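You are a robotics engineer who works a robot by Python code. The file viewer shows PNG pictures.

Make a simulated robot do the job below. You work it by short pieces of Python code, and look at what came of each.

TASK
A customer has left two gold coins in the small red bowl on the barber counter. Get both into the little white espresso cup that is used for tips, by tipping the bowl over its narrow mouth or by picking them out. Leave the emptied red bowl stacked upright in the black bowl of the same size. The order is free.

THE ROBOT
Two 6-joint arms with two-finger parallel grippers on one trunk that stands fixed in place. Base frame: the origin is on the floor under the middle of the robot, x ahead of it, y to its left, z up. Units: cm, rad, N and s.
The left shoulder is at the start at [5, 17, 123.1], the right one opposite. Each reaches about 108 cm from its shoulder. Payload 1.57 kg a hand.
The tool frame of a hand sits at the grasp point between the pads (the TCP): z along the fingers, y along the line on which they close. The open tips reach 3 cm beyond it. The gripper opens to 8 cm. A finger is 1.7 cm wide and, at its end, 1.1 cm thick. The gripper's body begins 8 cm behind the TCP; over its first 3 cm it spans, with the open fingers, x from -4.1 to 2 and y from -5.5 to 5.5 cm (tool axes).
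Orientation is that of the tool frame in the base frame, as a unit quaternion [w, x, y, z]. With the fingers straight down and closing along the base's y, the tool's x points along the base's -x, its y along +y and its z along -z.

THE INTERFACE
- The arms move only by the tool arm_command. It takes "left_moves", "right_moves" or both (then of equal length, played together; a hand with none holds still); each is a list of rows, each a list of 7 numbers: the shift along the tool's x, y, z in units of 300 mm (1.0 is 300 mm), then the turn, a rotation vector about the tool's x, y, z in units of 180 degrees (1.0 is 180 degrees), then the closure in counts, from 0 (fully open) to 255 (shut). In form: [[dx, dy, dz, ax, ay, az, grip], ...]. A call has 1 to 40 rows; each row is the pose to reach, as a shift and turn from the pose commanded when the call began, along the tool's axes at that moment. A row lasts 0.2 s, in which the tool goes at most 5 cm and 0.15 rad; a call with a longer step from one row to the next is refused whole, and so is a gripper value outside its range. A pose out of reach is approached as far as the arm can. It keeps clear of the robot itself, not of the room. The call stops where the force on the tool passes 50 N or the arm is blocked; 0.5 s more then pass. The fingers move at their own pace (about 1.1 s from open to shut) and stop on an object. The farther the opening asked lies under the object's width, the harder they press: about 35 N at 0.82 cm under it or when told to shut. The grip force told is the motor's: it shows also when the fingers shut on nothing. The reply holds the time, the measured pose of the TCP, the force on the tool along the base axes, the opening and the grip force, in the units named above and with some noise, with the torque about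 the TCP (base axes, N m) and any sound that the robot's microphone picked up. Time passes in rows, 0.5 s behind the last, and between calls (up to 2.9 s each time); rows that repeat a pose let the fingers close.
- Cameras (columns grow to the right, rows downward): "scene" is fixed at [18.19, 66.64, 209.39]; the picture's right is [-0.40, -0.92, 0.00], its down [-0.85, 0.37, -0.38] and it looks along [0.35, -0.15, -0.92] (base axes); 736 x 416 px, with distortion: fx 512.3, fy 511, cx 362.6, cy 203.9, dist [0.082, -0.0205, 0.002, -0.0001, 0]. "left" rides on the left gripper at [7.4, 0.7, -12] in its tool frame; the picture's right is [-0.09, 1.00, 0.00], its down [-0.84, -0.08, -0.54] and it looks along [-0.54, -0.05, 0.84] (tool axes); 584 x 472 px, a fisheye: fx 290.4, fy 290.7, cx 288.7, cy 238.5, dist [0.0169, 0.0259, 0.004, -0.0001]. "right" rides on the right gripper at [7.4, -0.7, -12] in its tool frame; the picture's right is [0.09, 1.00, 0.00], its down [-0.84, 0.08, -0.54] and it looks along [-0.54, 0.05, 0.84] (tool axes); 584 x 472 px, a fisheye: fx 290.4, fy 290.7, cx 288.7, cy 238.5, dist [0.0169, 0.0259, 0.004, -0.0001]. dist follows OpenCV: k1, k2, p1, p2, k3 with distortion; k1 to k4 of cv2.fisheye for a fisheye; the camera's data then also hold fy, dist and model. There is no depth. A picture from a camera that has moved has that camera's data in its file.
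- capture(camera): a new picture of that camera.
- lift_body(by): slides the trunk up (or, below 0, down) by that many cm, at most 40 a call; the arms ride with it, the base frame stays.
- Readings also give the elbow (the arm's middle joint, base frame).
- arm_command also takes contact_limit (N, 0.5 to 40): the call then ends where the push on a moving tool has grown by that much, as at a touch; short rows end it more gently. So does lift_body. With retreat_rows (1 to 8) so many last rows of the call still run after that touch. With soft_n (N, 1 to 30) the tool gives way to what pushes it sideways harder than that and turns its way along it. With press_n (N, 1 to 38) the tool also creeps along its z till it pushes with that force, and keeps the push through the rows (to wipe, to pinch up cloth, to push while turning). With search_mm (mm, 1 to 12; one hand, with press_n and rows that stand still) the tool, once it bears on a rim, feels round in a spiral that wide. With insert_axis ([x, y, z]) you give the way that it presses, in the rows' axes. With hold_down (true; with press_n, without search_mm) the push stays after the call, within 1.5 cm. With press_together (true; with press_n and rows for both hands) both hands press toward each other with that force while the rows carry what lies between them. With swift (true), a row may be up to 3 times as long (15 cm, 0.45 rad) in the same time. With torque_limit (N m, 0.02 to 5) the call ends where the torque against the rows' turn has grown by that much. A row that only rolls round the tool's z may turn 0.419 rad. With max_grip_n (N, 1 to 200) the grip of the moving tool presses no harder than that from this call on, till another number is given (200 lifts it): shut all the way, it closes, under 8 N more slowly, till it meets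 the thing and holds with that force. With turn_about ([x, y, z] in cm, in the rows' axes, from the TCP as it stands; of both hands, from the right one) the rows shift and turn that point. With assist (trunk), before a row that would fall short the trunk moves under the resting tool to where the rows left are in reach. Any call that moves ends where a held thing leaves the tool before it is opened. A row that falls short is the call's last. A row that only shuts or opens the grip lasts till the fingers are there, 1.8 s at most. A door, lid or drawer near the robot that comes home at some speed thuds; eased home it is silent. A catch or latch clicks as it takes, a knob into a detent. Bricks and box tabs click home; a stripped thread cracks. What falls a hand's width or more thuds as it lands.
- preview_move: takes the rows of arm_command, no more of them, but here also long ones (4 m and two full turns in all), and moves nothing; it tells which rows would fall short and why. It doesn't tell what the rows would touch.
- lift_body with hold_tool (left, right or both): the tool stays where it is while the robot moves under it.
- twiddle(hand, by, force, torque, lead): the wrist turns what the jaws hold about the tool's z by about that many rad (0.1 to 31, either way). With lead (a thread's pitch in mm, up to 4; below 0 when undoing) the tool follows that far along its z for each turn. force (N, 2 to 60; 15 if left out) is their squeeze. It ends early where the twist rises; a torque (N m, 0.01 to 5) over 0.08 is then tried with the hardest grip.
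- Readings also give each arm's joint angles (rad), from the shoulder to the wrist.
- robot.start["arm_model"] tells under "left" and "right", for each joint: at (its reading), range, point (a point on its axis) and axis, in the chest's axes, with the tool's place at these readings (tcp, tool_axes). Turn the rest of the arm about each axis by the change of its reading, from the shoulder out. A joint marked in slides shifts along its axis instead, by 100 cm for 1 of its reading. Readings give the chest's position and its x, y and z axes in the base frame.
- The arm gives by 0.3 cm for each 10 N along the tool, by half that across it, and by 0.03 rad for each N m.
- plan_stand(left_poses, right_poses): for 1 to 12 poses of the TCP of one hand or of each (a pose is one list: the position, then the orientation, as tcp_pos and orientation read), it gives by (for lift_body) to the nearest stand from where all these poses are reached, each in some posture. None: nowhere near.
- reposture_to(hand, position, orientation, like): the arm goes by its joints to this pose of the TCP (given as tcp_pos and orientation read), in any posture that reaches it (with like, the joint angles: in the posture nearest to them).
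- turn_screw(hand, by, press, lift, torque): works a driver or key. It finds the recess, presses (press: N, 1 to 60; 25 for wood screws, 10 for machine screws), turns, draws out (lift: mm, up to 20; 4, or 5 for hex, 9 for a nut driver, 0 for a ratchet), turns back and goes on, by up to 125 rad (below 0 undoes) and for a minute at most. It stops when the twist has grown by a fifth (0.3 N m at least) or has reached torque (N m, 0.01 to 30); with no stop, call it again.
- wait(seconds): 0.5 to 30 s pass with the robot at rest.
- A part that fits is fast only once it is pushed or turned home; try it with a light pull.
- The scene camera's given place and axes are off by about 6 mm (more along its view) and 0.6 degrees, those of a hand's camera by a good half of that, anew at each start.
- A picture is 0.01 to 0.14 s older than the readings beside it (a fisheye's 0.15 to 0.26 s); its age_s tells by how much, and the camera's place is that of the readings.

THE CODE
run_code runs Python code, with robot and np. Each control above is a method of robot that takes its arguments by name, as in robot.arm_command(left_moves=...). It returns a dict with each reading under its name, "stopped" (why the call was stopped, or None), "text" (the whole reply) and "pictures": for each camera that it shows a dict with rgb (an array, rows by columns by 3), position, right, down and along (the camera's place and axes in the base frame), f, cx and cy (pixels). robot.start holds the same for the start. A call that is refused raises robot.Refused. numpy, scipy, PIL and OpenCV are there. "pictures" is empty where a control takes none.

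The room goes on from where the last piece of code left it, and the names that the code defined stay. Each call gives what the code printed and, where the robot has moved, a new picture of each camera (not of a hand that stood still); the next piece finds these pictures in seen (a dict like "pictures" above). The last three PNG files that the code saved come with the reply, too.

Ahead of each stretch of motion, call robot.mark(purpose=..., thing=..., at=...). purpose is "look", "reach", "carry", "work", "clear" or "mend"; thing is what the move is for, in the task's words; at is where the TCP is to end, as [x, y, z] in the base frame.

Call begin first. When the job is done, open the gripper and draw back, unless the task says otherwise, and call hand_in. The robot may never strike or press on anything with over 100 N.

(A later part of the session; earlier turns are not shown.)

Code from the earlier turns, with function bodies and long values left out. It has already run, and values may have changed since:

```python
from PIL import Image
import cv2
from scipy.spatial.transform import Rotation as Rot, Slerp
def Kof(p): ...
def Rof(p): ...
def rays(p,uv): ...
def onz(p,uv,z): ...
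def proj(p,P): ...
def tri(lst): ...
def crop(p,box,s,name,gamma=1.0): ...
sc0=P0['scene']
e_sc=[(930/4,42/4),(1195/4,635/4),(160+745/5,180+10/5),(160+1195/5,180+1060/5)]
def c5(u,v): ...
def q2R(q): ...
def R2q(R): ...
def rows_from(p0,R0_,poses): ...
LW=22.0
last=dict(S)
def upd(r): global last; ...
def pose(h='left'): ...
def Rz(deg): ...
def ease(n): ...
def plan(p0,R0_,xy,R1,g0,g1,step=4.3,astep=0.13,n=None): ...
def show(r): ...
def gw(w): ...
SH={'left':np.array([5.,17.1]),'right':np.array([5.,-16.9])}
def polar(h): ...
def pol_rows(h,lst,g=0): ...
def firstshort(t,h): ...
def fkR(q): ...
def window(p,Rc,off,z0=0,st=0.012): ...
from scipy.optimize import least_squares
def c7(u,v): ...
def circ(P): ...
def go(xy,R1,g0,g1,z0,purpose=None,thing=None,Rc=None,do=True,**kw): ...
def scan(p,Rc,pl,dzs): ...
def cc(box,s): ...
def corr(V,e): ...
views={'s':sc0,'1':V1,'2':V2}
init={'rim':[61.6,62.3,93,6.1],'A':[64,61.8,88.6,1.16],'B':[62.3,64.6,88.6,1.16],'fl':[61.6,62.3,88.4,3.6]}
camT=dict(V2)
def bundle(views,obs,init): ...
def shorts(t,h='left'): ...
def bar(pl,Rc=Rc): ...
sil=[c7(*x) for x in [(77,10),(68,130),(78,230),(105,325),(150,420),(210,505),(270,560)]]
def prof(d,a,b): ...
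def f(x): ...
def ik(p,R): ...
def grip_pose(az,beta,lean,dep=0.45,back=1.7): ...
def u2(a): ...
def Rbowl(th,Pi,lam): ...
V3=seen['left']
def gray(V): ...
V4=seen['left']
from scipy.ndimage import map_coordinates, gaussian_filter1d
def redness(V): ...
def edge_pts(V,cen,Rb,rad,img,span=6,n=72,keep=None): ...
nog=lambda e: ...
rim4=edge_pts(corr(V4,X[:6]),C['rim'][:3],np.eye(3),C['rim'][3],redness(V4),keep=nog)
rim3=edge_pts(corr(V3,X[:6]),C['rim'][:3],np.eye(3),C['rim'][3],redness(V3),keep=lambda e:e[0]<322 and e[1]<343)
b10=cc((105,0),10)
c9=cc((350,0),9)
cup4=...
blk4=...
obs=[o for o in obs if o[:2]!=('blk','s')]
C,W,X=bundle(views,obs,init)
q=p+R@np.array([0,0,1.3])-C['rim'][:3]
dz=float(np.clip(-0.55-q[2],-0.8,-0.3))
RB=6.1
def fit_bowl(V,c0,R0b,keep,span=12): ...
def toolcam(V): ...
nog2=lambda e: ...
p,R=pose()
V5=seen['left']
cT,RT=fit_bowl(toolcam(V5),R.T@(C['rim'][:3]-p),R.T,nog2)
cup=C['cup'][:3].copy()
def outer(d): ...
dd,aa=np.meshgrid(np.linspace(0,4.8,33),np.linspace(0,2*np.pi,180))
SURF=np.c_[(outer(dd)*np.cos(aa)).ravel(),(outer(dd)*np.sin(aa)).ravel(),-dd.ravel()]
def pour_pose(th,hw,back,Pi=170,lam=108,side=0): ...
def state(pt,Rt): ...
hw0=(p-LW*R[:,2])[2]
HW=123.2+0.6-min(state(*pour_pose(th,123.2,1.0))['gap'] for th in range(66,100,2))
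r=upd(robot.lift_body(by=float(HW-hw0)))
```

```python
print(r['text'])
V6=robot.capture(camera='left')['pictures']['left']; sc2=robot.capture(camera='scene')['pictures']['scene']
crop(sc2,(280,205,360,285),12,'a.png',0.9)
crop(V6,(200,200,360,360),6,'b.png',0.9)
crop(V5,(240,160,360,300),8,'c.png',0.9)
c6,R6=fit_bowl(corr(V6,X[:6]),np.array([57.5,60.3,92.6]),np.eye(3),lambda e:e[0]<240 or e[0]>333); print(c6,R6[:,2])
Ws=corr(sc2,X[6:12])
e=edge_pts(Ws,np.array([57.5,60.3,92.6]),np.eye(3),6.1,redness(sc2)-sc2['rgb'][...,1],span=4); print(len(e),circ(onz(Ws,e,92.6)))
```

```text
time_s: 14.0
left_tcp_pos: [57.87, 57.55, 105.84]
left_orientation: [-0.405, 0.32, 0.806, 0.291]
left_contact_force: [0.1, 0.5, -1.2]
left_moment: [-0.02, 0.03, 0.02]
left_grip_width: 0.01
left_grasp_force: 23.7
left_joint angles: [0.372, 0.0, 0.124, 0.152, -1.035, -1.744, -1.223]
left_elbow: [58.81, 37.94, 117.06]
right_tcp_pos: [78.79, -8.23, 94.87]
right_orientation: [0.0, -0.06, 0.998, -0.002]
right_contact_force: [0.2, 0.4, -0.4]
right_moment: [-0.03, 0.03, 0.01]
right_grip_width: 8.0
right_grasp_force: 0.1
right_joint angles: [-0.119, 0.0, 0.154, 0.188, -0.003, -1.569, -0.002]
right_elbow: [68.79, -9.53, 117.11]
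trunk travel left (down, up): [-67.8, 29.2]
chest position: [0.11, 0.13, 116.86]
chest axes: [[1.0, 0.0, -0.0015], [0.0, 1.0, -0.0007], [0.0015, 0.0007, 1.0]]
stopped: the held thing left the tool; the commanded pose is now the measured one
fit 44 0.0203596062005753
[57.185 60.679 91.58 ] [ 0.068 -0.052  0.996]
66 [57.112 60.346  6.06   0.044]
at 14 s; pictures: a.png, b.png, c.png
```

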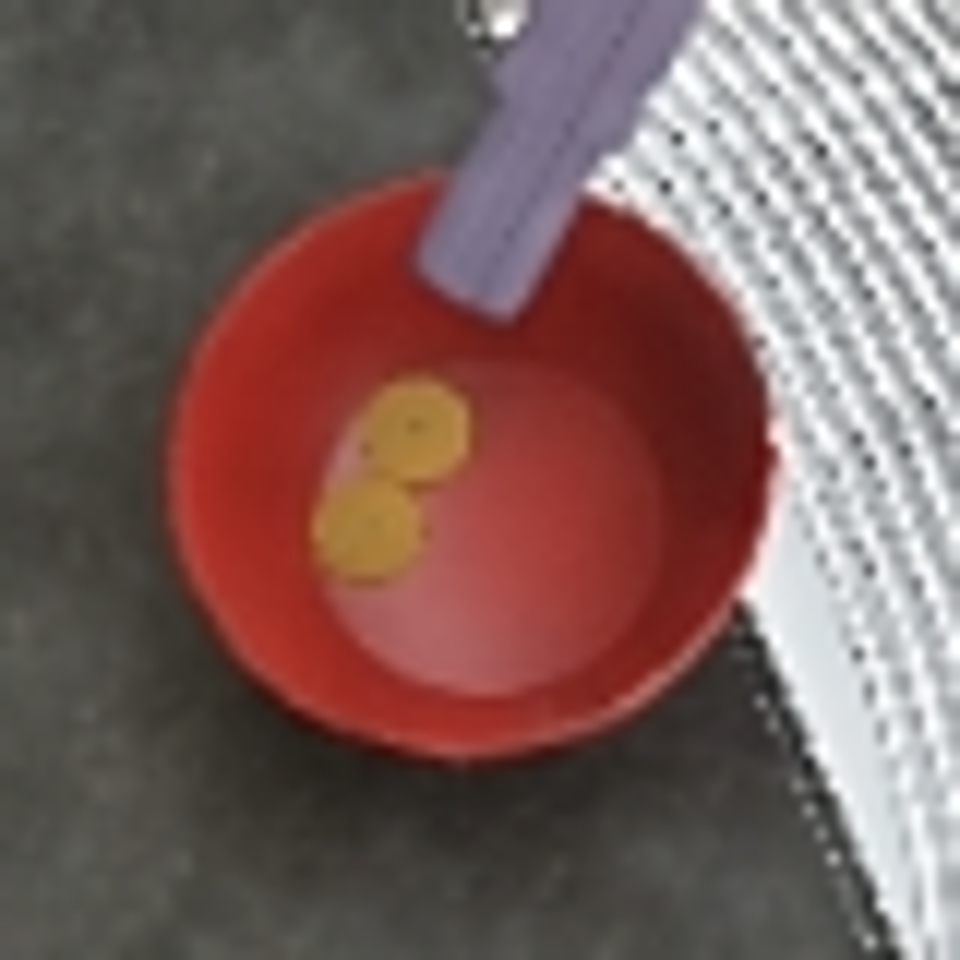

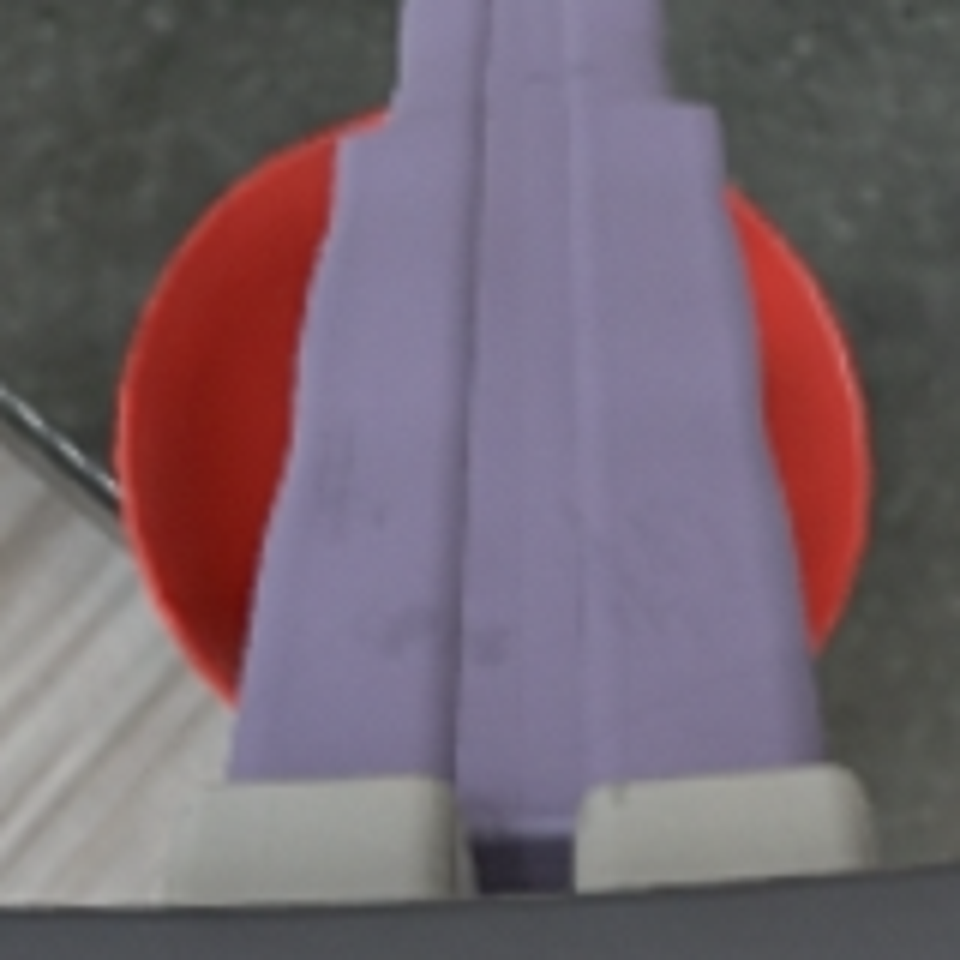

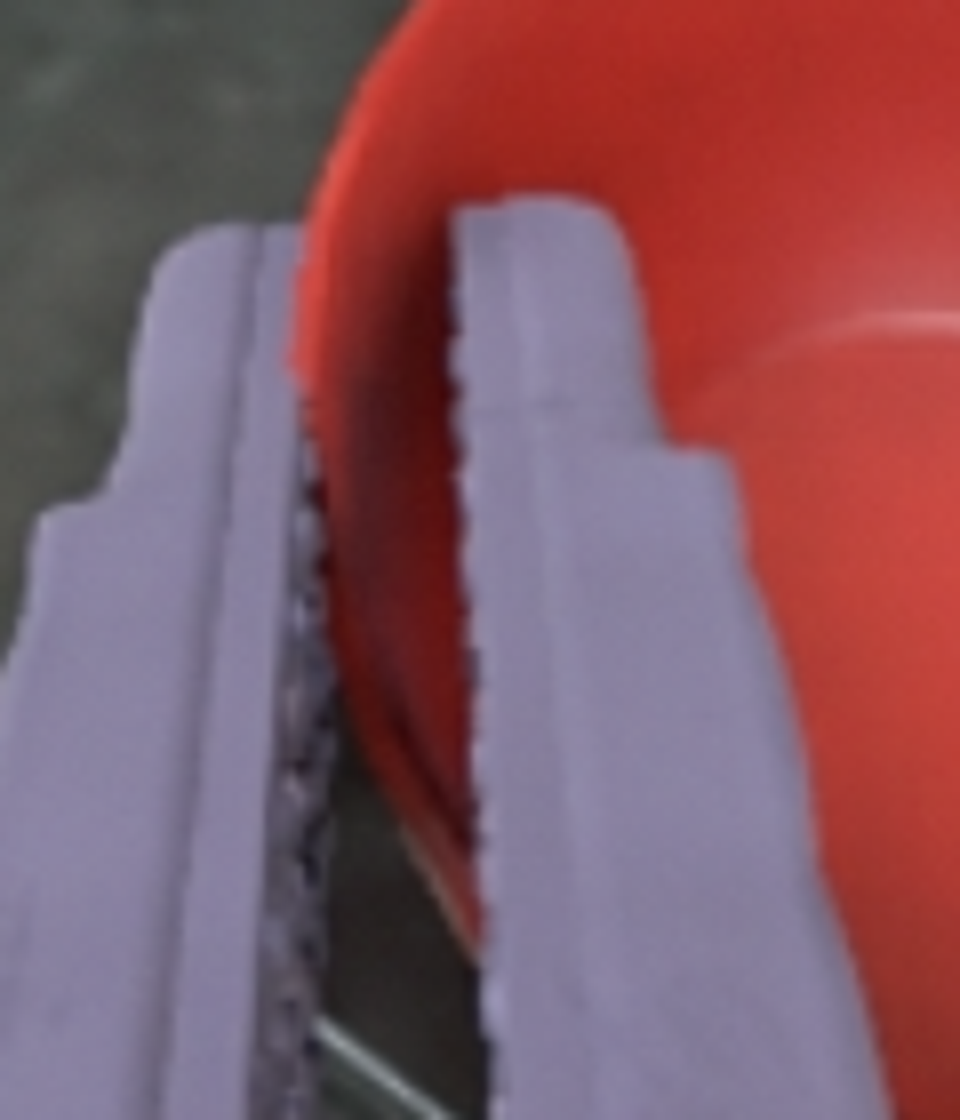

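```python
silb=[c9(*x) for x in [(127,190),(126,250),(127,305),(155,385),(185,455),(215,528),(300,595),(400,645),(520,680),(600,683),(670,652),(740,622),(808,589),(850,546),(890,505)]]
def f(x):
    res=[]
    for V,c,pts in ((W['4'],C['blk'],silb),(W['1'],C['rim'],sil)):
        for uv in pts:
            ds=np.r_[np.linspace(0,x[0],15),np.linspace(x[0],x[2],15)]; d=rays(V,[uv])[0]; o=V['position']; P=o+d*((c[2]-ds-o[2])/d[2])[:,None]
            res.append((np.hypot(P[:,0]-c[0],P[:,1]-c[1])-np.interp(ds,[0,x[0],x[2]],[c[3],x[1],x[3]])).min())
    return np.array(res)
s=least_squares(f,[2.3,5.5,4.8,3.8]); print(s.x,s.fun.round(2),np.degrees(np.arctan((6.1-s.x[1])/s.x[0])),np.degrees(np.arctan((s.x[1]-s.x[3])/(s.x[2]-s.x[0]))))
PF=s.x
W6=corr(V6,X[:6]); e6=edge_pts(W6,np.array([57.3,60.3,92.6]),np.eye(3),6.1,redness(V6),keep=lambda e:e[0]<240 or e[0]>333)
for z in (92.2,92.6): print(circ(onz(W6,e6,z)))
e0=edge_pts(W['s'],C['rim'][:3],np.eye(3),6.1,redness(sc0)-sc0['rgb'][...,1],span=4); print(circ(onz(W['s'],e0,92.6)),C['rim'])
print('edge',onz(W['s'],np.array(e_sc)-.5,87.8))
```

```text
[2.395 5.492 5.043 3.698] [-0.09 -0.1  -0.06 -0.05 -0.13  0.01 -0.02 -0.03  0.01  0.1   0.06  0.05  0.03  0.02  0.01  0.04  0.03  0.04  0.03  0.02  0.01 -0.03] 14.2474657659549 34.113149794832175
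[57.159 60.574  5.951  0.021]
[57.213 60.435  5.857  0.021]
[61.844 62.018  6.071  0.042] [61.87  62.043 92.614  6.103]
edge [[136.986  56.872  87.8  ]
 [ 82.819  56.494  87.8  ]
 [ 75.392  56.46   87.8  ]
 [ 19.822  56.545  87.8  ]]
at 14 s; pictures: none, as the robot has not moved
```

```python
def outer(d): return np.interp(d,[0,2.4,4.95],[6.1,5.47,3.72])
dd,aa=np.meshgrid(np.linspace(0,4.95,34),np.linspace(0,2*np.pi,180)); SURF=np.c_[(outer(dd)*np.cos(aa)).ravel(),(outer(dd)*np.sin(aa)).ravel(),-dd.ravel()]
def grip2(c,az,lean=15,dep=2.15):
    er=u2(az); ez=np.array([0,0,1.]); l=np.radians(lean); z=-ez*np.cos(l)-er*np.sin(l); x=u2(az-90)
    return c+er*(6.1-0.17)-(3-dep)*z,np.c_[x,np.cross(z,x),z]
cB=np.array([57.14,60.37,92.6]); AZ=15
pg,Rg=grip2(cB,AZ); qg,wg=ik(pg,Rg); print(pg,qg,wg)
for Pi in (160,170):
  for th in (30,60,75,90,105,115):
    Rb=Rbowl(th,Pi,AZ+180); w=cup+Rb@(wg-cB-6*u2(AZ+180)); R=Rb@Rg; print(Pi,th,*ik(w+LW*R[:,2],R))
Rb=Rz(-75); w=C['blk'][:3]+Rb@(wg-cB); R=Rb@Rg; print('stack',*ik(w+LW*R[:,2],R))
def jpath(q0,w0,q1,w1,n):
    out=[]
    for s in ease(n):
        w=w0+(np.r_[w1[:2],w0[2]]-w0)*s; q=q0+(q1-q0)*s; d=w[:2]-SH['left']; q[0]=np.arctan2(d[1],d[0]); R=fkR(q); out.append((w+LW*R[:,2],R))
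    return out
robot.mark(purpose='mend',thing='red bowl, to grip it anew',at=[float(x) for x in pg])
r=upd(robot.lift_body(by=4.0)); show(r)
p,R=pose(); q0=np.array(last['left_joint angles']); Rc=fkR(q0); w0=p-LW*Rc[:,2]
pl=[(a,b,gw(2.6)) for a,b in jpath(q0,w0,qg,wg,28)]
print('min tip',min((a+3*b[:,2])[2] for a,b,_ in pl),'max turn',max(np.linalg.norm(Rot.from_matrix(pl[i][1].T@pl[i+1][1]).as_rotvec()) for i in range(len(pl)-1)))
sc_=scan(p,Rc,pl,np.arange(-0.3,0.31,0.05)); print(sc_)
```

```text
[63.08  61.962 93.421] [ 0.63   0.     0.193  0.193 -0.096 -1.815  1.191] [ 68.58   63.435 114.671]
160 30 [ 0.949  0.     0.092  0.092  0.253 -1.501  0.264] [ 38.994  64.516 121.221]
160 60 [ 1.202  0.     0.081  0.081  0.785 -1.557  0.014] [ 25.265  69.513 119.674]
160 75 [ 1.317  0.     0.082  0.082  1.045 -1.654 -0.048] [ 19.149  71.739 116.133]
160 90 [ 1.411  0.     0.086  0.086  1.304 -1.754 -0.05 ] [ 14.103  73.576 111.029]
160 105 [ 1.476  0.     0.09   0.09   1.571 -1.826 -0.   ] [ 10.469  74.898 104.708]
160 115 [ 1.503  0.     0.092  0.092  1.752 -1.848  0.05 ] [  8.959  75.448 100.029]
170 30 [ 0.953  0.     0.095  0.095  0.238 -1.46   0.43 ] [ 39.193  65.26  121.221]
170 60 [ 1.198  0.     0.072  0.072  0.776 -1.431  0.141] [ 24.805  67.797 119.674]
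170 75 [ 1.318  0.     0.068  0.068  1.046 -1.503  0.039] [ 18.396  68.927 116.133]
170 90 [ 1.418  0.     0.067  0.067  1.309 -1.592 -0.006] [ 13.107  69.86  111.029]
170 105 [ 1.491  0.     0.068  0.068  1.571 -1.665 -0.   ] [  9.299  70.531 104.708]
170 115 [ 1.52   0.     0.069  0.069  1.747 -1.693  0.022] [  7.717  70.81  100.029]
stack [ 0.873  0.     0.211  0.211 -0.247 -1.482 -0.338] [ 57.847  80.084 114.493]
stopped None
time_s 15.2
left_tcp_pos [57.88, 57.7, 110.09]
left_orientation [-0.407, 0.319, 0.805, 0.291]
left_contact_force [-0.4, 0.1, -0.7]
left_moment [0.0, -0.01, -0.02]
left_grip_width 0.01
left_grasp_force 24.2
left_joint angles [0.372, 0.0, 0.126, 0.152, -1.037, -1.745, -1.223]
right_tcp_pos [78.79, -8.22, 99.05]
right_contact_force [0.4, -0.8, 0.2]
chest position [-0.07, 0.0, 121.23]
min tip 96.96615020184603 max turn 0.1240775552733208
[(-0.3, 5), (-0.25, None), (-0.2, None), (-0.15, None), (-0.1, None), (-0.05, None), (-0.0, None), (0.05, None), (0.1, None), (0.15, None), (0.2, 16), (0.25, 14), (0.3, 13)]
at 15 s; pictures: scene, right, left
```

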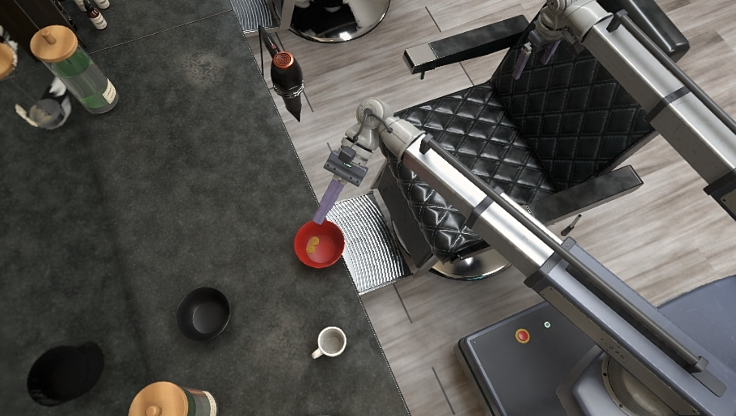

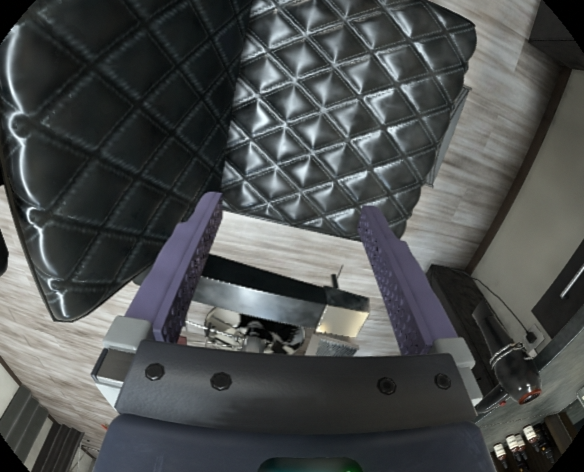

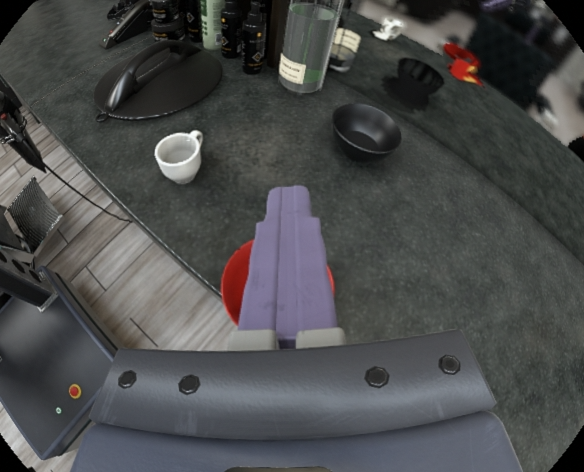

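```python
r=upd(robot.arm_command(left_moves=rows_from(p,Rc,[(a+np.array([0,0,-0.04]),b,g) for a,b,g in pl]))); show(r)
p,R=pose(); print(p-pg,Rot.from_matrix(R@Rg.T).as_rotvec())
```

```text
stopped None
time_s 21.1
left_tcp_pos [63.14, 61.84, 99.9]
left_orientation [0.105, 0.784, -0.606, -0.08]
left_contact_force [-1.1, -0.1, 0.1]
left_moment [0.02, -0.01, -0.01]
left_grip_width 2.59
left_grasp_force 0.0
left_joint angles [0.628, 0.0, 0.18, 0.204, -0.098, -1.813, 1.185]
right_tcp_pos [78.76, -8.12, 99.14]
right_contact_force [0.0, -0.2, 1.0]
chest position [0.15, 0.16, 121.32]
left joints allow a turn about the tool's z of [4.189, -1.745]
[ 0.06  -0.122  6.479] [-0.003  0.002 -0.007]
at 21 s; pictures: scene, left
```

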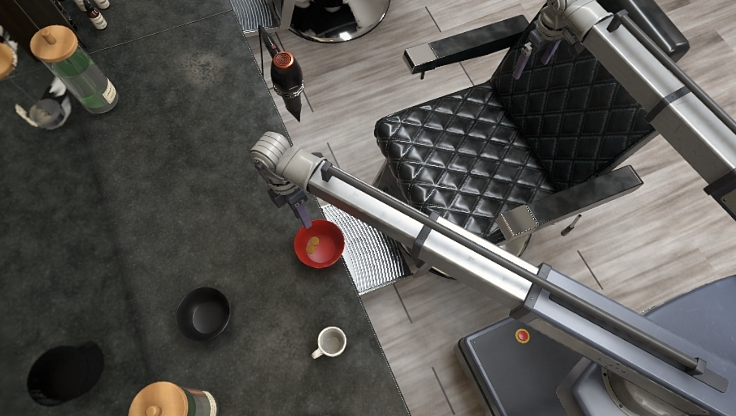

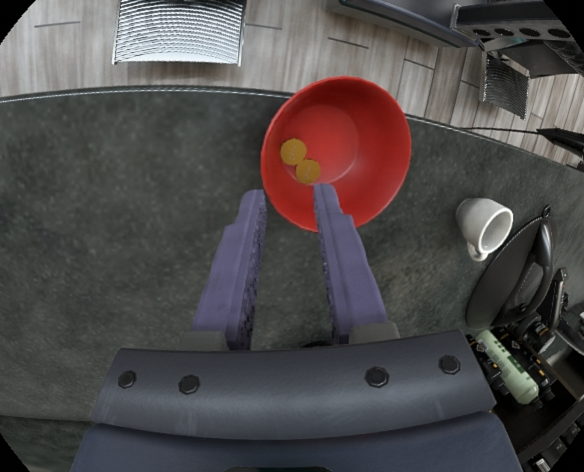

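```python
V7=seen['left']; RD7=dict(last)
W7=corr(V7,X[:6])
def redness(V):
    a=V['rgb'].astype(float); return a[...,0]-0.5*a[...,1]
rim7=edge_pts(W7,cB,np.eye(3),6.1,redness(V7),keep=lambda e:not(308<e[0]<362 and e[1]>180) and not(e[0]<272 and e[1]>183)); print(len(rim7))
rimS=edge_pts(corr(sc2,X[6:12]),cB,np.eye(3),6.1,sc2['rgb'][...,0].astype(float)-sc2['rgb'][...,1],span=4)
views['7']=V7; views['s2']=sc2; obs+=[('rim2','7',rim7[::2]),('rim2','s2',rimS[::4])]; init['rim2']=[*cB,6.1]
C,W,X=bundle(views,obs,init)
print(circ(onz(W['7'],rim7,92.6)))
crop(V7,(445,185,525,275),11,'a.png',1.2)
crop(V7,(250,65,420,240),6,'b.png',1.0)
pg2,_=grip2(C['rim2'][:3],AZ); print(pg2,p,(p-pg2)@u2(AZ),(p-pg2)@u2(AZ+90))
```

```text
56
cost 59.18829699252161 335 hand [ 0.04   0.084  0.639 -0.01  -0.007  0.003] scene [ 0.159 -0.146  0.302 -0.001  0.005 -0.002] [ 0.074 -0.028]
rim [61.879 62.015 92.619  6.098]
A [64.272 61.505 88.245  1.171]
B [62.657 64.316 88.128  1.159]
fl [61.88  61.971 88.067  3.627]
cup [34.848 65.987 93.165  3.194]
blk [51.917 90.294 92.407  6.081]
rim2 [57.174 60.236 92.504  6.091]
[57.225 60.211  6.061  0.019]
[63.115 61.827 93.325] [63.14 61.84 99.9 ] 0.027699229620350294 0.005677130436101026
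at 21 s; pictures: a.png, b.png
```

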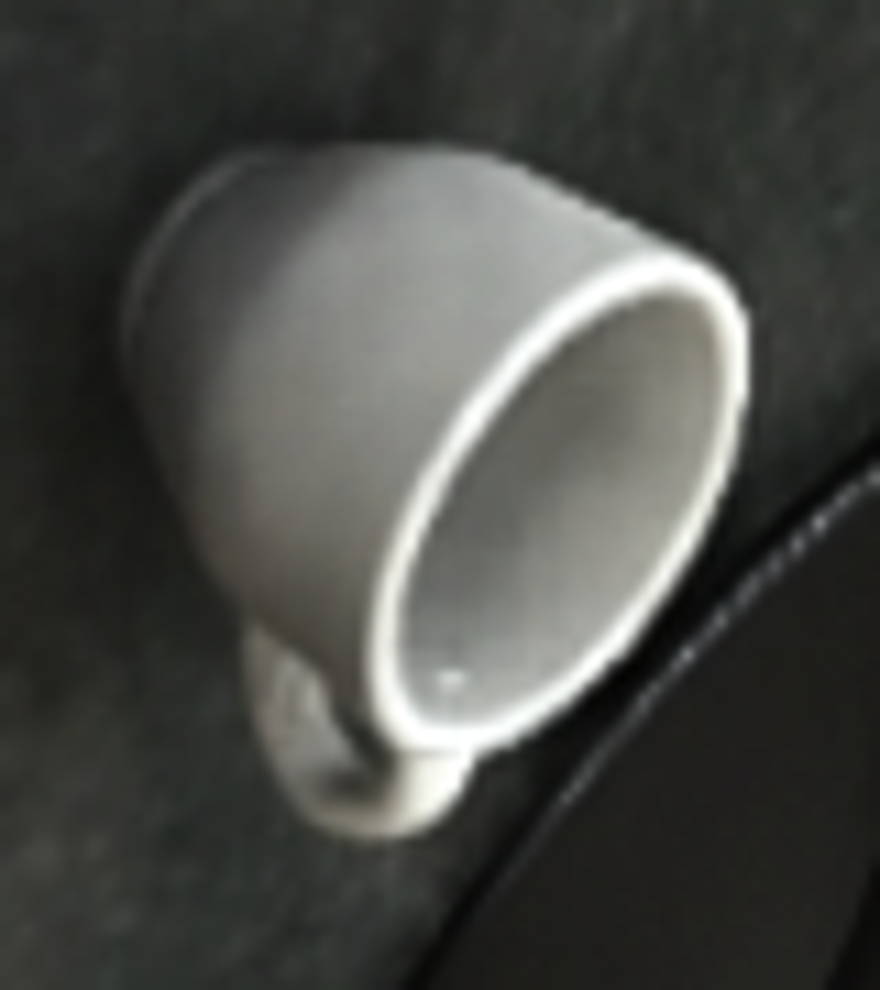

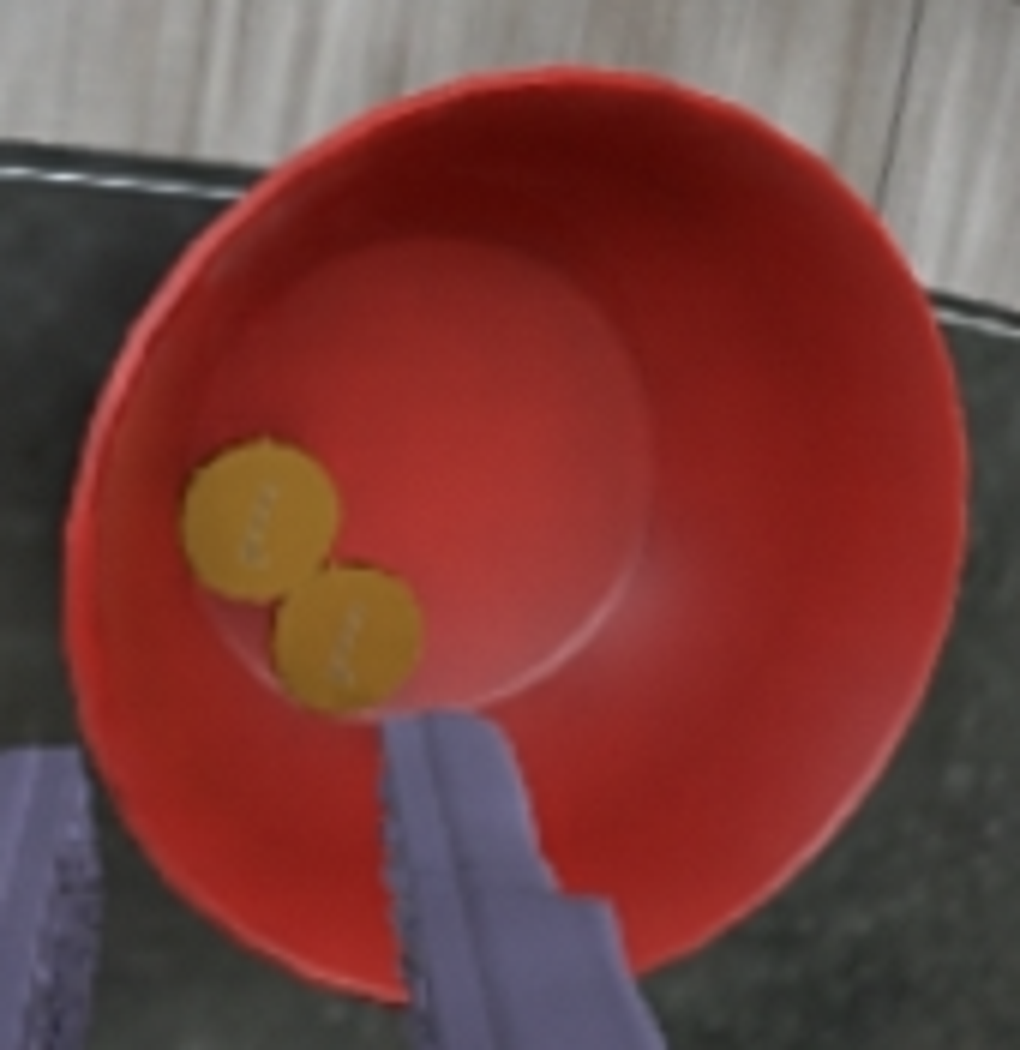

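```python
a11=cc((445,185),11)
cup7=[a11(*x) for x in [(365,660),(378,570),(430,450),(500,350),(580,282),(660,252),(720,280),(749,350),(740,460),(690,575),(610,675),(520,740),(385,735)]]
obs+=[('cup','7',cup7)]; C,W,X=bundle(views,obs,init)
robot.mark(purpose='reach',thing='red bowl',at=[float(x) for x in pg2])
r=upd(robot.lift_body(by=-6.6)); print(r['left_tcp_pos'],r['left_contact_force'],r['stopped'])
if r['stopped'] is None and np.linalg.norm(r['left_contact_force'])<2.5:
    r=upd(robot.arm_command(left_moves=[[0,0,0,0,0,0,255]])); show(r)
```

```text
cost 75.036911521791 348 hand [ 0.092  0.134  0.629 -0.01  -0.009  0.001] scene [ 0.088 -0.145  0.593 -0.     0.005 -0.008] [ 0.061 -0.138]
rim [61.92  61.991 92.576  6.109]
A [64.323 61.477 88.185  1.173]
B [62.705 64.295 88.055  1.161]
fl [61.925 61.937 87.993  3.64 ]
cup [34.921 65.804 93.189  3.201]
blk [51.869 90.152 92.379  6.062]
rim2 [57.213 60.322 92.637  6.061]
[63.04, 61.85, 93.07] [0.9, -0.2, -0.1] None
stopped None
time_s 23.2
left_tcp_pos [63.07, 61.86, 93.31]
left_orientation [0.106, 0.785, -0.604, -0.081]
left_contact_force [-0.8, 0.4, 3.6]
left_moment [-0.04, 0.07, 0.05]
left_grip_width 0.44
left_grasp_force 35.1
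left_joint angles [0.628, 0.0, 0.182, 0.206, -0.098, -1.82, 1.189]
right_tcp_pos [78.67, -8.31, 92.51]
right_contact_force [0.3, -0.4, 0.1]
chest position [0.07, 0.06, 114.51]
left_mean force [-0.27, -0.11, 1.36]
right_mean force [0.06, 0.31, -0.09]
left joints allow a turn about the tool's z of [4.189, -1.745]
at 23 s; pictures: scene, right, left
```

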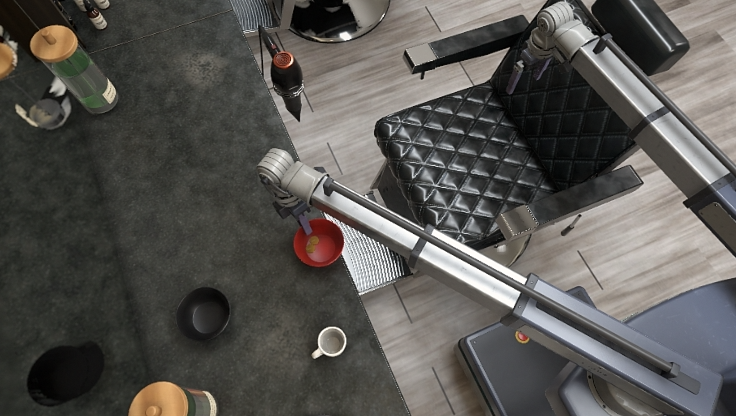

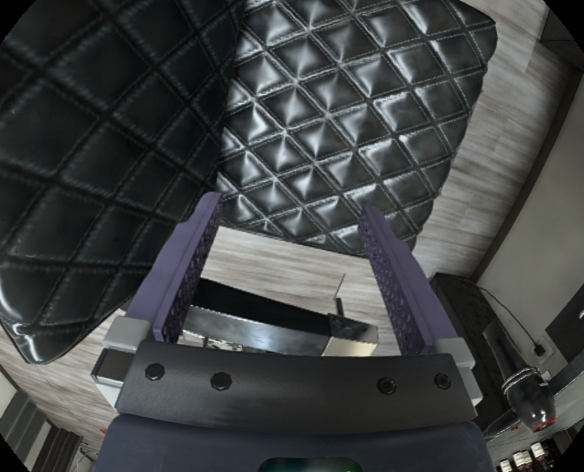

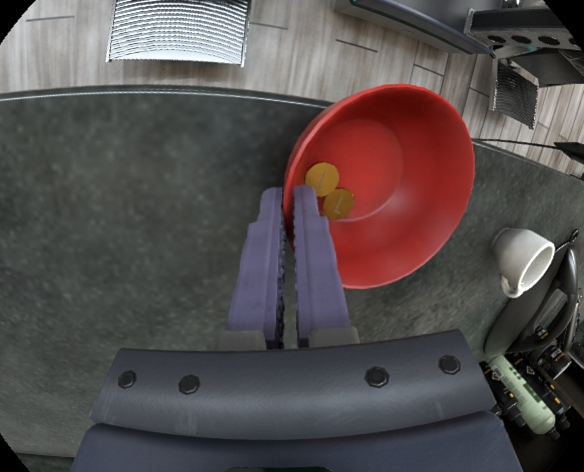

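```python
V8=seen['left']; p,R=pose()
nog3=lambda e:not(e[0]<350 and e[1]>182)
cT,RT=fit_bowl(toolcam(V8),R.T@(C['rim2'][:3]-p),R.T,nog3); print(p+R@cT,(R@RT)[:,2],cT,RT[:,2])
cT8,RT8=cT.copy(),RT.copy()
robot.mark(purpose='carry',thing='red bowl with the two coins',at=[float(p[0]),float(p[1]),float(p[2]+1.5)])
r=upd(robot.lift_body(by=1.5)); show(r)
V9=robot.capture(camera='left')['pictures']['left']; p,R=pose()
cT,RT=fit_bowl(toolcam(V9),cT,RT,nog3); print(p+R@cT,(R@RT)[:,2],cT,RT[:,2])
```

```text
fit 77 0.018189478220175765
[57.231 60.356 92.798] [ 0.021 -0.001  1.   ] [-0.044  5.679  2.089] [ 0.007  0.245 -0.97 ]
stopped None
time_s 24.1
left_tcp_pos [63.12, 61.85, 94.7]
left_orientation [0.105, 0.786, -0.604, -0.08]
left_contact_force [-0.2, 0.5, -0.7]
left_moment [0.03, -0.03, 0.02]
left_grip_width 0.44
left_grasp_force 35.2
left_joint angles [0.63, 0.0, 0.18, 0.204, -0.096, -1.815, 1.189]
right_tcp_pos [78.69, -8.18, 94.03]
right_contact_force [0.0, -0.1, 0.2]
chest position [0.12, -0.03, 116.06]
fit 80 0.028265877899999625
[57.429 60.385 94.223] [0.022 0.013 1.   ] [-0.051  5.547  1.998] [-0.005  0.238 -0.971]
at 24 s; pictures: scene, right, left
```

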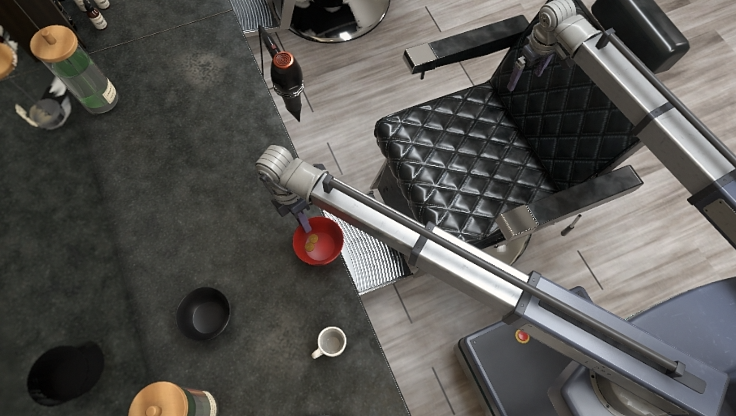

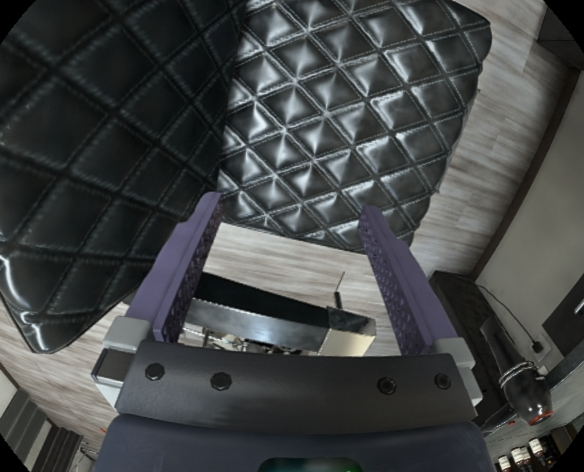

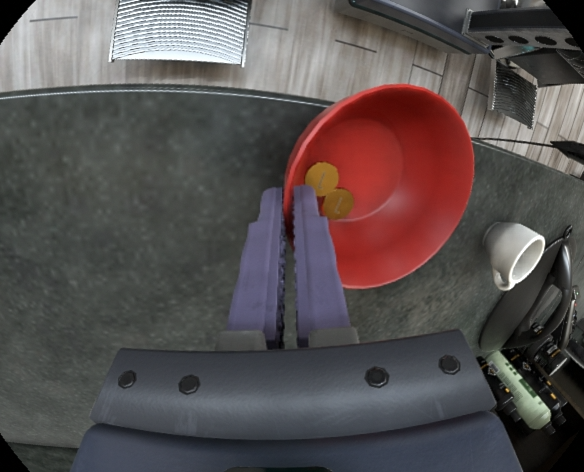

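```python
nog3=lambda e:e[0]>352
for V in (V8,V9,seen['left']):
    c_,R_=fit_bowl(toolcam(V),cT8,RT8,nog3,span=4); print(c_,R_[:,2])
cT,RT=cT8.copy(),RT8.copy()
cup=np.array([34.88,65.87,93.18]); LAM=195
def tool_at(th,hw,xy,Pi):
    Rt=Rbowl(th,Pi,LAM)@RT.T; pt=np.r_[xy[:2],0]-Rt@(cT+RT@(5.95*u2(LAM))); pt[2]=hw+LW*Rt[2,2]; return pt,Rt
def cupdist(pt,Rt):
    P=pt+Rt@cT+SURF@(Rt@RT).T; rr=np.hypot(*(P[:,:2]-cup[:2]).T)
    return np.hypot(np.maximum(np.abs(rr-3.03)-0.18,0),np.maximum(P[:,2]-cup[2],0)).min()
for th in range(0,120,5): print(th,state(*tool_at(th,120,cup-1.0*u2(170),170)))
```

```text
fit 74 0.016946228846939
[-0.055  5.695  2.092] [ 0.005  0.246 -0.969]
fit 73 0.014931886667491023
[-0.057  5.671  2.107] [ 0.005  0.247 -0.969]
fit 74 0.014237673751464716
[-0.056  5.678  2.109] [ 0.005  0.248 -0.969]
0 {'tilt': 0.0, 'lip': array([ 6.97, -1.45, -1.09]), 'gap': -0.1, 'low': 93.1}
5 {'tilt': 5.0, 'lip': array([ 0.98, -0.17,  3.42]), 'gap': -0.89, 'low': 91.9}
10 {'tilt': 10.0, 'lip': array([ 0.98, -0.17,  2.17]), 'gap': -1.53, 'low': 90.9}
15 {'tilt': 15.0, 'lip': array([ 0.98, -0.17,  1.11]), 'gap': -2.15, 'low': 90.1}
20 {'tilt': 20.0, 'lip': array([ 0.98, -0.17,  0.24]), 'gap': -2.59, 'low': 89.5}
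25 {'tilt': 25.0, 'lip': array([ 0.98, -0.17, -0.42]), 'gap': -2.95, 'low': 89.2}
30 {'tilt': 30.0, 'lip': array([ 0.98, -0.17, -0.88]), 'gap': -3.03, 'low': 89.1}
35 {'tilt': 35.0, 'lip': array([ 0.98, -0.17, -1.13]), 'gap': -3.01, 'low': 89.3}
40 {'tilt': 40.0, 'lip': array([ 0.98, -0.17, -1.16]), 'gap': -2.79, 'low': 89.7}
45 {'tilt': 45.0, 'lip': array([ 0.98, -0.17, -0.98]), 'gap': -2.41, 'low': 90.3}
50 {'tilt': 50.0, 'lip': array([ 0.98, -0.17, -0.59]), 'gap': -1.79, 'low': 91.1}
55 {'tilt': 55.0, 'lip': array([ 0.98, -0.17,  0.01]), 'gap': -0.98, 'low': 92.2}
60 {'tilt': 60.0, 'lip': array([ 0.98, -0.17,  0.81]), 'gap': 0.02, 'low': 93.2}
65 {'tilt': 65.0, 'lip': array([ 0.98, -0.17,  1.81]), 'gap': 1.23, 'low': 94.4}
70 {'tilt': 70.0, 'lip': array([ 0.98, -0.17,  3.  ]), 'gap': 2.65, 'low': 95.8}
75 {'tilt': 75.0, 'lip': array([ 0.98, -0.17,  4.37]), 'gap': 4.22, 'low': 97.4}
80 {'tilt': 80.0, 'lip': array([ 0.98, -0.17,  5.92]), 'gap': 5.92, 'low': 98.9}
85 {'tilt': 85.0, 'lip': array([ 0.98, -0.17,  7.62]), 'gap': 7.77, 'low': 100.6}
90 {'tilt': 90.0, 'lip': array([ 0.98, -0.17,  9.47]), 'gap': 9.78, 'low': 102.5}
95 {'tilt': 95.0, 'lip': array([ 0.98, -0.17, 11.45]), 'gap': 11.87, 'low': 104.5}
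100 {'tilt': 100.0, 'lip': array([ 0.98, -0.17, 13.55]), 'gap': 13.99, 'low': 106.6}
105 {'tilt': 105.0, 'lip': array([ 0.98, -0.17, 15.74]), 'gap': 16.2, 'low': 108.8}
110 {'tilt': 110.0, 'lip': array([ 0.98, -0.17, 18.03]), 'gap': 18.47, 'low': 111.1}
115 {'tilt': 115.0, 'lip': array([ 0.98, -0.17, 20.38]), 'gap': 20.8, 'low': 113.4}
at 24 s; pictures: none, as the robot has not moved
```

```python
from scipy.interpolate import PchipInterpolator
p,R=pose(); hw=(p-LW*R[:,2])[2]; PI=170
robot.mark(purpose='carry',thing='red bowl with the two coins, to the espresso cup',at=[float(x) for x in tool_at(68,120.1,cup-1.0*u2(PI),PI)[0]])
r=upd(robot.lift_body(by=float(120.15-hw))); print(r['stopped'],r['left_grip_width'],r['left_tcp_pos'],r['chest position'])
p,R=pose(); Rc=fkR(last['left_joint angles']); hw=(p-LW*Rc[:,2])[2]; print(hw)
lip0=p+Rc@(cT+RT@(5.95*u2(LAM))); lip1=cup-1.0*u2(PI)
n=34; ts=np.arange(1,n+1)/n
thf=PchipInterpolator([0,.1,.3,.55,.75,.9,1],[0,1.5,16,44,61,66.5,68])
sx=PchipInterpolator([0,.1,.3,.55,.75,.9,1],[0,.06,.32,.60,.86,.99,1])
sy=PchipInterpolator([0,.1,.3,.55,.75,1],[0,.15,.62,.85,.96,1])
p00,R00=tool_at(0,hw,lip0,LAM); dR=Rot.from_matrix(Rc@R00.T).as_rotvec()
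pl=[]
for t in ts:
    xy=np.array([lip0[0]+(lip1[0]-lip0[0])*sx(t),lip0[1]+(lip1[1]-lip0[1])*sy(t),0])
    Rt=Rot.from_rotvec(dR*max(0,1-t/0.25)).as_matrix()@Rbowl(float(thf(t)),LAM+(PI-LAM)*float(sx(t)),LAM)@RT.T
    pt=xy-Rt@(cT+RT@(5.95*u2(LAM))); pt[2]=hw+LW*Rt[2,2]; pl.append((pt,Rt,255))
cd=[cupdist(a,b) for a,b,_ in pl]; lo=[state(a,b)['low'] for a,b,_ in pl]
print(np.round(cd,1),min(lo),np.round([ik(a,b)[0][5] for a,b,_ in pl],2))
sc_=scan(p,Rc,pl,np.arange(-0.3,0.31,0.05)); print(sc_)
```

```text
None 0.44 [63.07, 61.79, 99.0] [0.09, 0.11, 120.33]
120.24897110407737
[14.4 14.  13.7 13.2 12.6 11.8 10.9 10.1  9.2  8.5  7.9  7.4  6.9  6.4  5.9  5.4  4.9  4.3  3.8  3.2  2.6  1.9  1.3  1.   1.   1.1  1.3  1.5  1.6  1.8  2.
  2.1  2.2  2.3] 89.4 [-1.81 -1.8  -1.79 -1.77 -1.75 -1.71 -1.68 -1.63 -1.59 -1.56 -1.52 -1.48 -1.44 -1.4  -1.36 -1.33 -1.31 -1.29 -1.28 -1.28 -1.28 -1.29 -1.3  -1.32 -1.34 -1.36
 -1.38 -1.4  -1.42 -1.44 -1.44 -1.45 -1.45 -1.46]
[(-0.3, 1), (-0.25, 4), (-0.2, 5), (-0.15, None), (-0.1, None), (-0.05, None), (-0.0, None), (0.05, None), (0.1, None), (0.15, 16), (0.2, 14), (0.25, 2), (0.3, 1)]
at 25 s; pictures: scene, right, left
```

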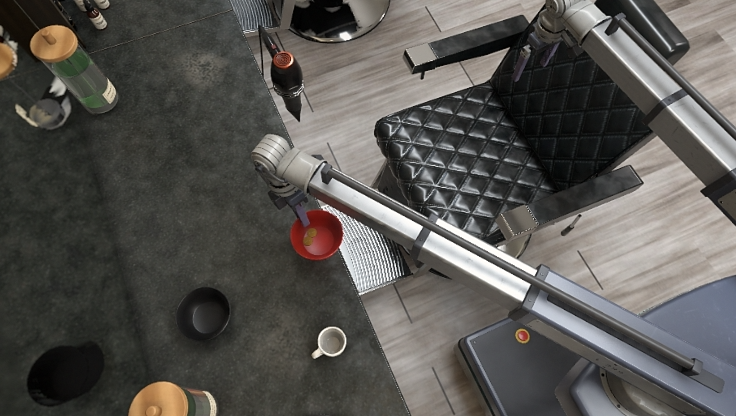

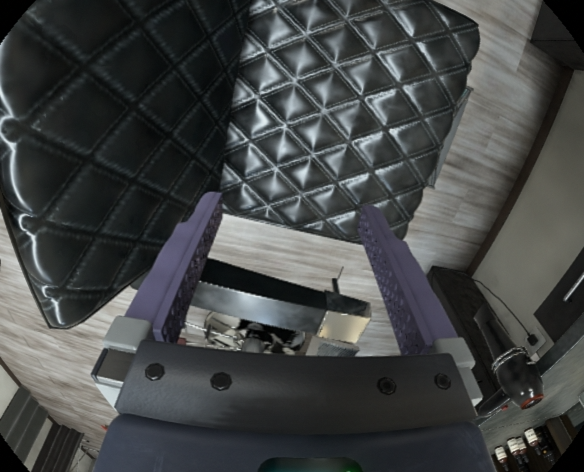

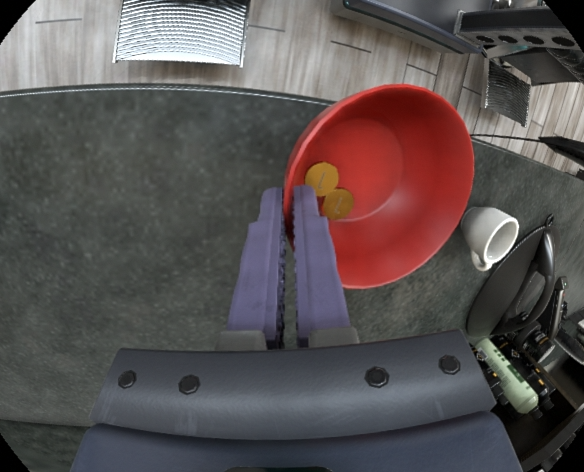

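```python
sx=PchipInterpolator([0,.1,.3,.55,.75,.9,1],[0,.06,.31,.57,.80,.975,1])
pl=[]
for t in ts:
    xy=np.array([lip0[0]+(lip1[0]-lip0[0])*sx(t),lip0[1]+(lip1[1]-lip0[1])*sy(t),0])
    Rt=Rot.from_rotvec(dR*max(0,1-t/0.25)).as_matrix()@Rbowl(float(thf(t)),LAM+(PI-LAM)*float(sx(t)),LAM)@RT.T
    pt=xy-Rt@(cT+RT@(5.95*u2(LAM))); pt[2]=hw+LW*Rt[2,2]-0.02; pl.append((pt,Rt,255))
cd=[cupdist(a,b) for a,b,_ in pl]; print(min(cd))
lm=rows_from(p,Rc,pl); t=robot.preview_move(left_moves=lm)['text']; print(t)
if 'every row' in t and min(cd)>1.2:
    r=upd(robot.arm_command(left_moves=lm)); show(r); print(state(*pose()))
```

```text
1.3543172172914357
every row is in reach
stopped None
time_s 33.0
left_tcp_pos [39.72, 64.94, 107.25]
left_orientation [0.289, -0.571, 0.685, -0.348]
left_contact_force [0.5, 0.1, -1.4]
left_moment [-0.03, 0.02, -0.02]
left_grip_width 0.43
left_grasp_force 35.1
left_joint angles [1.244, 0.0, 0.058, 0.08, 0.934, -1.454, 0.089]
right_tcp_pos [78.66, -8.2, 98.31]
right_contact_force [-0.7, -0.4, 0.5]
chest position [-0.02, 0.12, 120.25]
left joints allow a turn about the tool's z of [2.967, -2.793]
{'tilt': 68.0, 'lip': array([ 1.01, -0.2 ,  2.74]), 'gap': 2.3, 'low': 95.5}
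at 33 s; pictures: scene, left
```

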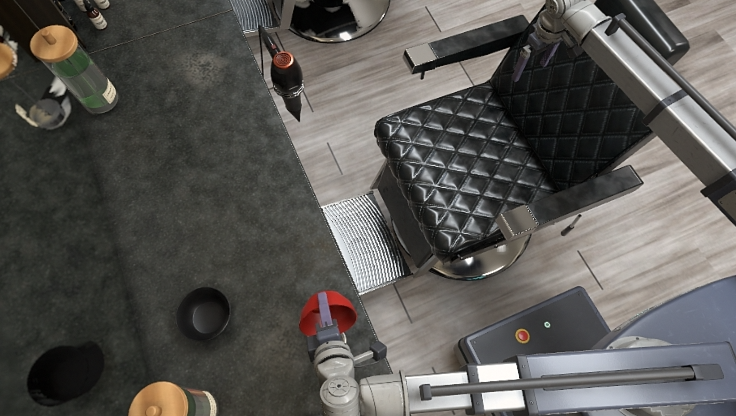

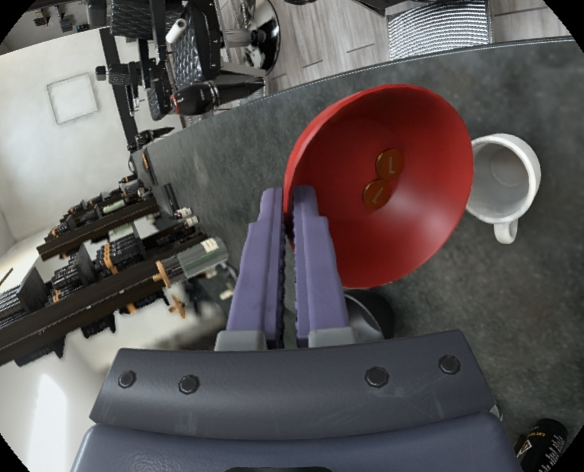

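```python
V10=robot.capture(camera='left')['pictures']['left']
def overlay(V,name='a.png',box=(340,70,570,280),s=5):
    Wv=corr(V,X[:6]); p,R=pose(); a=(255*(V['rgb']/255.)**0.75).astype(np.uint8)
    im=np.array(Image.fromarray(a).crop(box).resize(((box[2]-box[0])*s,(box[3]-box[1])*s),Image.BICUBIC))
    ring=np.array([u2(k) for k in range(0,360,15)])
    def dots(P,col,rad=2):
        for u in (proj(Wv,P)+.5-np.array(box[:2]))*s: cv2.circle(im,(int(u[0]),int(u[1])),rad,col,-1)
    dots(cup+3.2*ring,(0,255,0)); dots(cup,(0,255,0),4); dots(p+R@cT+6.1*ring@(R@RT).T,(0,255,255)); dots(cup+state(p,R)['lip'],(0,0,255),5)
    Image.fromarray(im).save(name)
overlay(V10); crop(V10,(455,120,555,255),8,'b.png',1.2)
c_,R_=fit_bowl(toolcam(V10),cT,RT,nog3,span=4); print(c_,R_[:,2],cT,RT[:,2])
def in_bowl(V,uv):
    T=toolcam(V); o=RT.T@(T['position']-cT); out=[]
    for d in rays(T,uv)@RT:
        s=np.arange(8,26,0.02); P=o+s[:,None]*d; hit=(P[:,2]<0)&((P[:,2]<-4.45)|((np.hypot(P[:,0],P[:,1])>outer(-P[:,2])-0.45)&(P@u2(LAM)>0)))
        q=P[hit.argmax()]; out.append([q@u2(LAM),q@u2(LAM+90),q[2]])
    return np.array(out)
print(in_bowl(V10,[(389,164),(377,194)]))
```

```text
fit 72 0.022633345532282575
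[-0.06   5.59   2.065] [ 0.001  0.243 -0.97 ] [-0.044  5.679  2.089] [ 0.007  0.245 -0.97 ]
[[ 2.39   0.291 -4.458]
 [ 1.507 -1.839 -4.457]]
at 33 s; pictures: a.png, b.png
```

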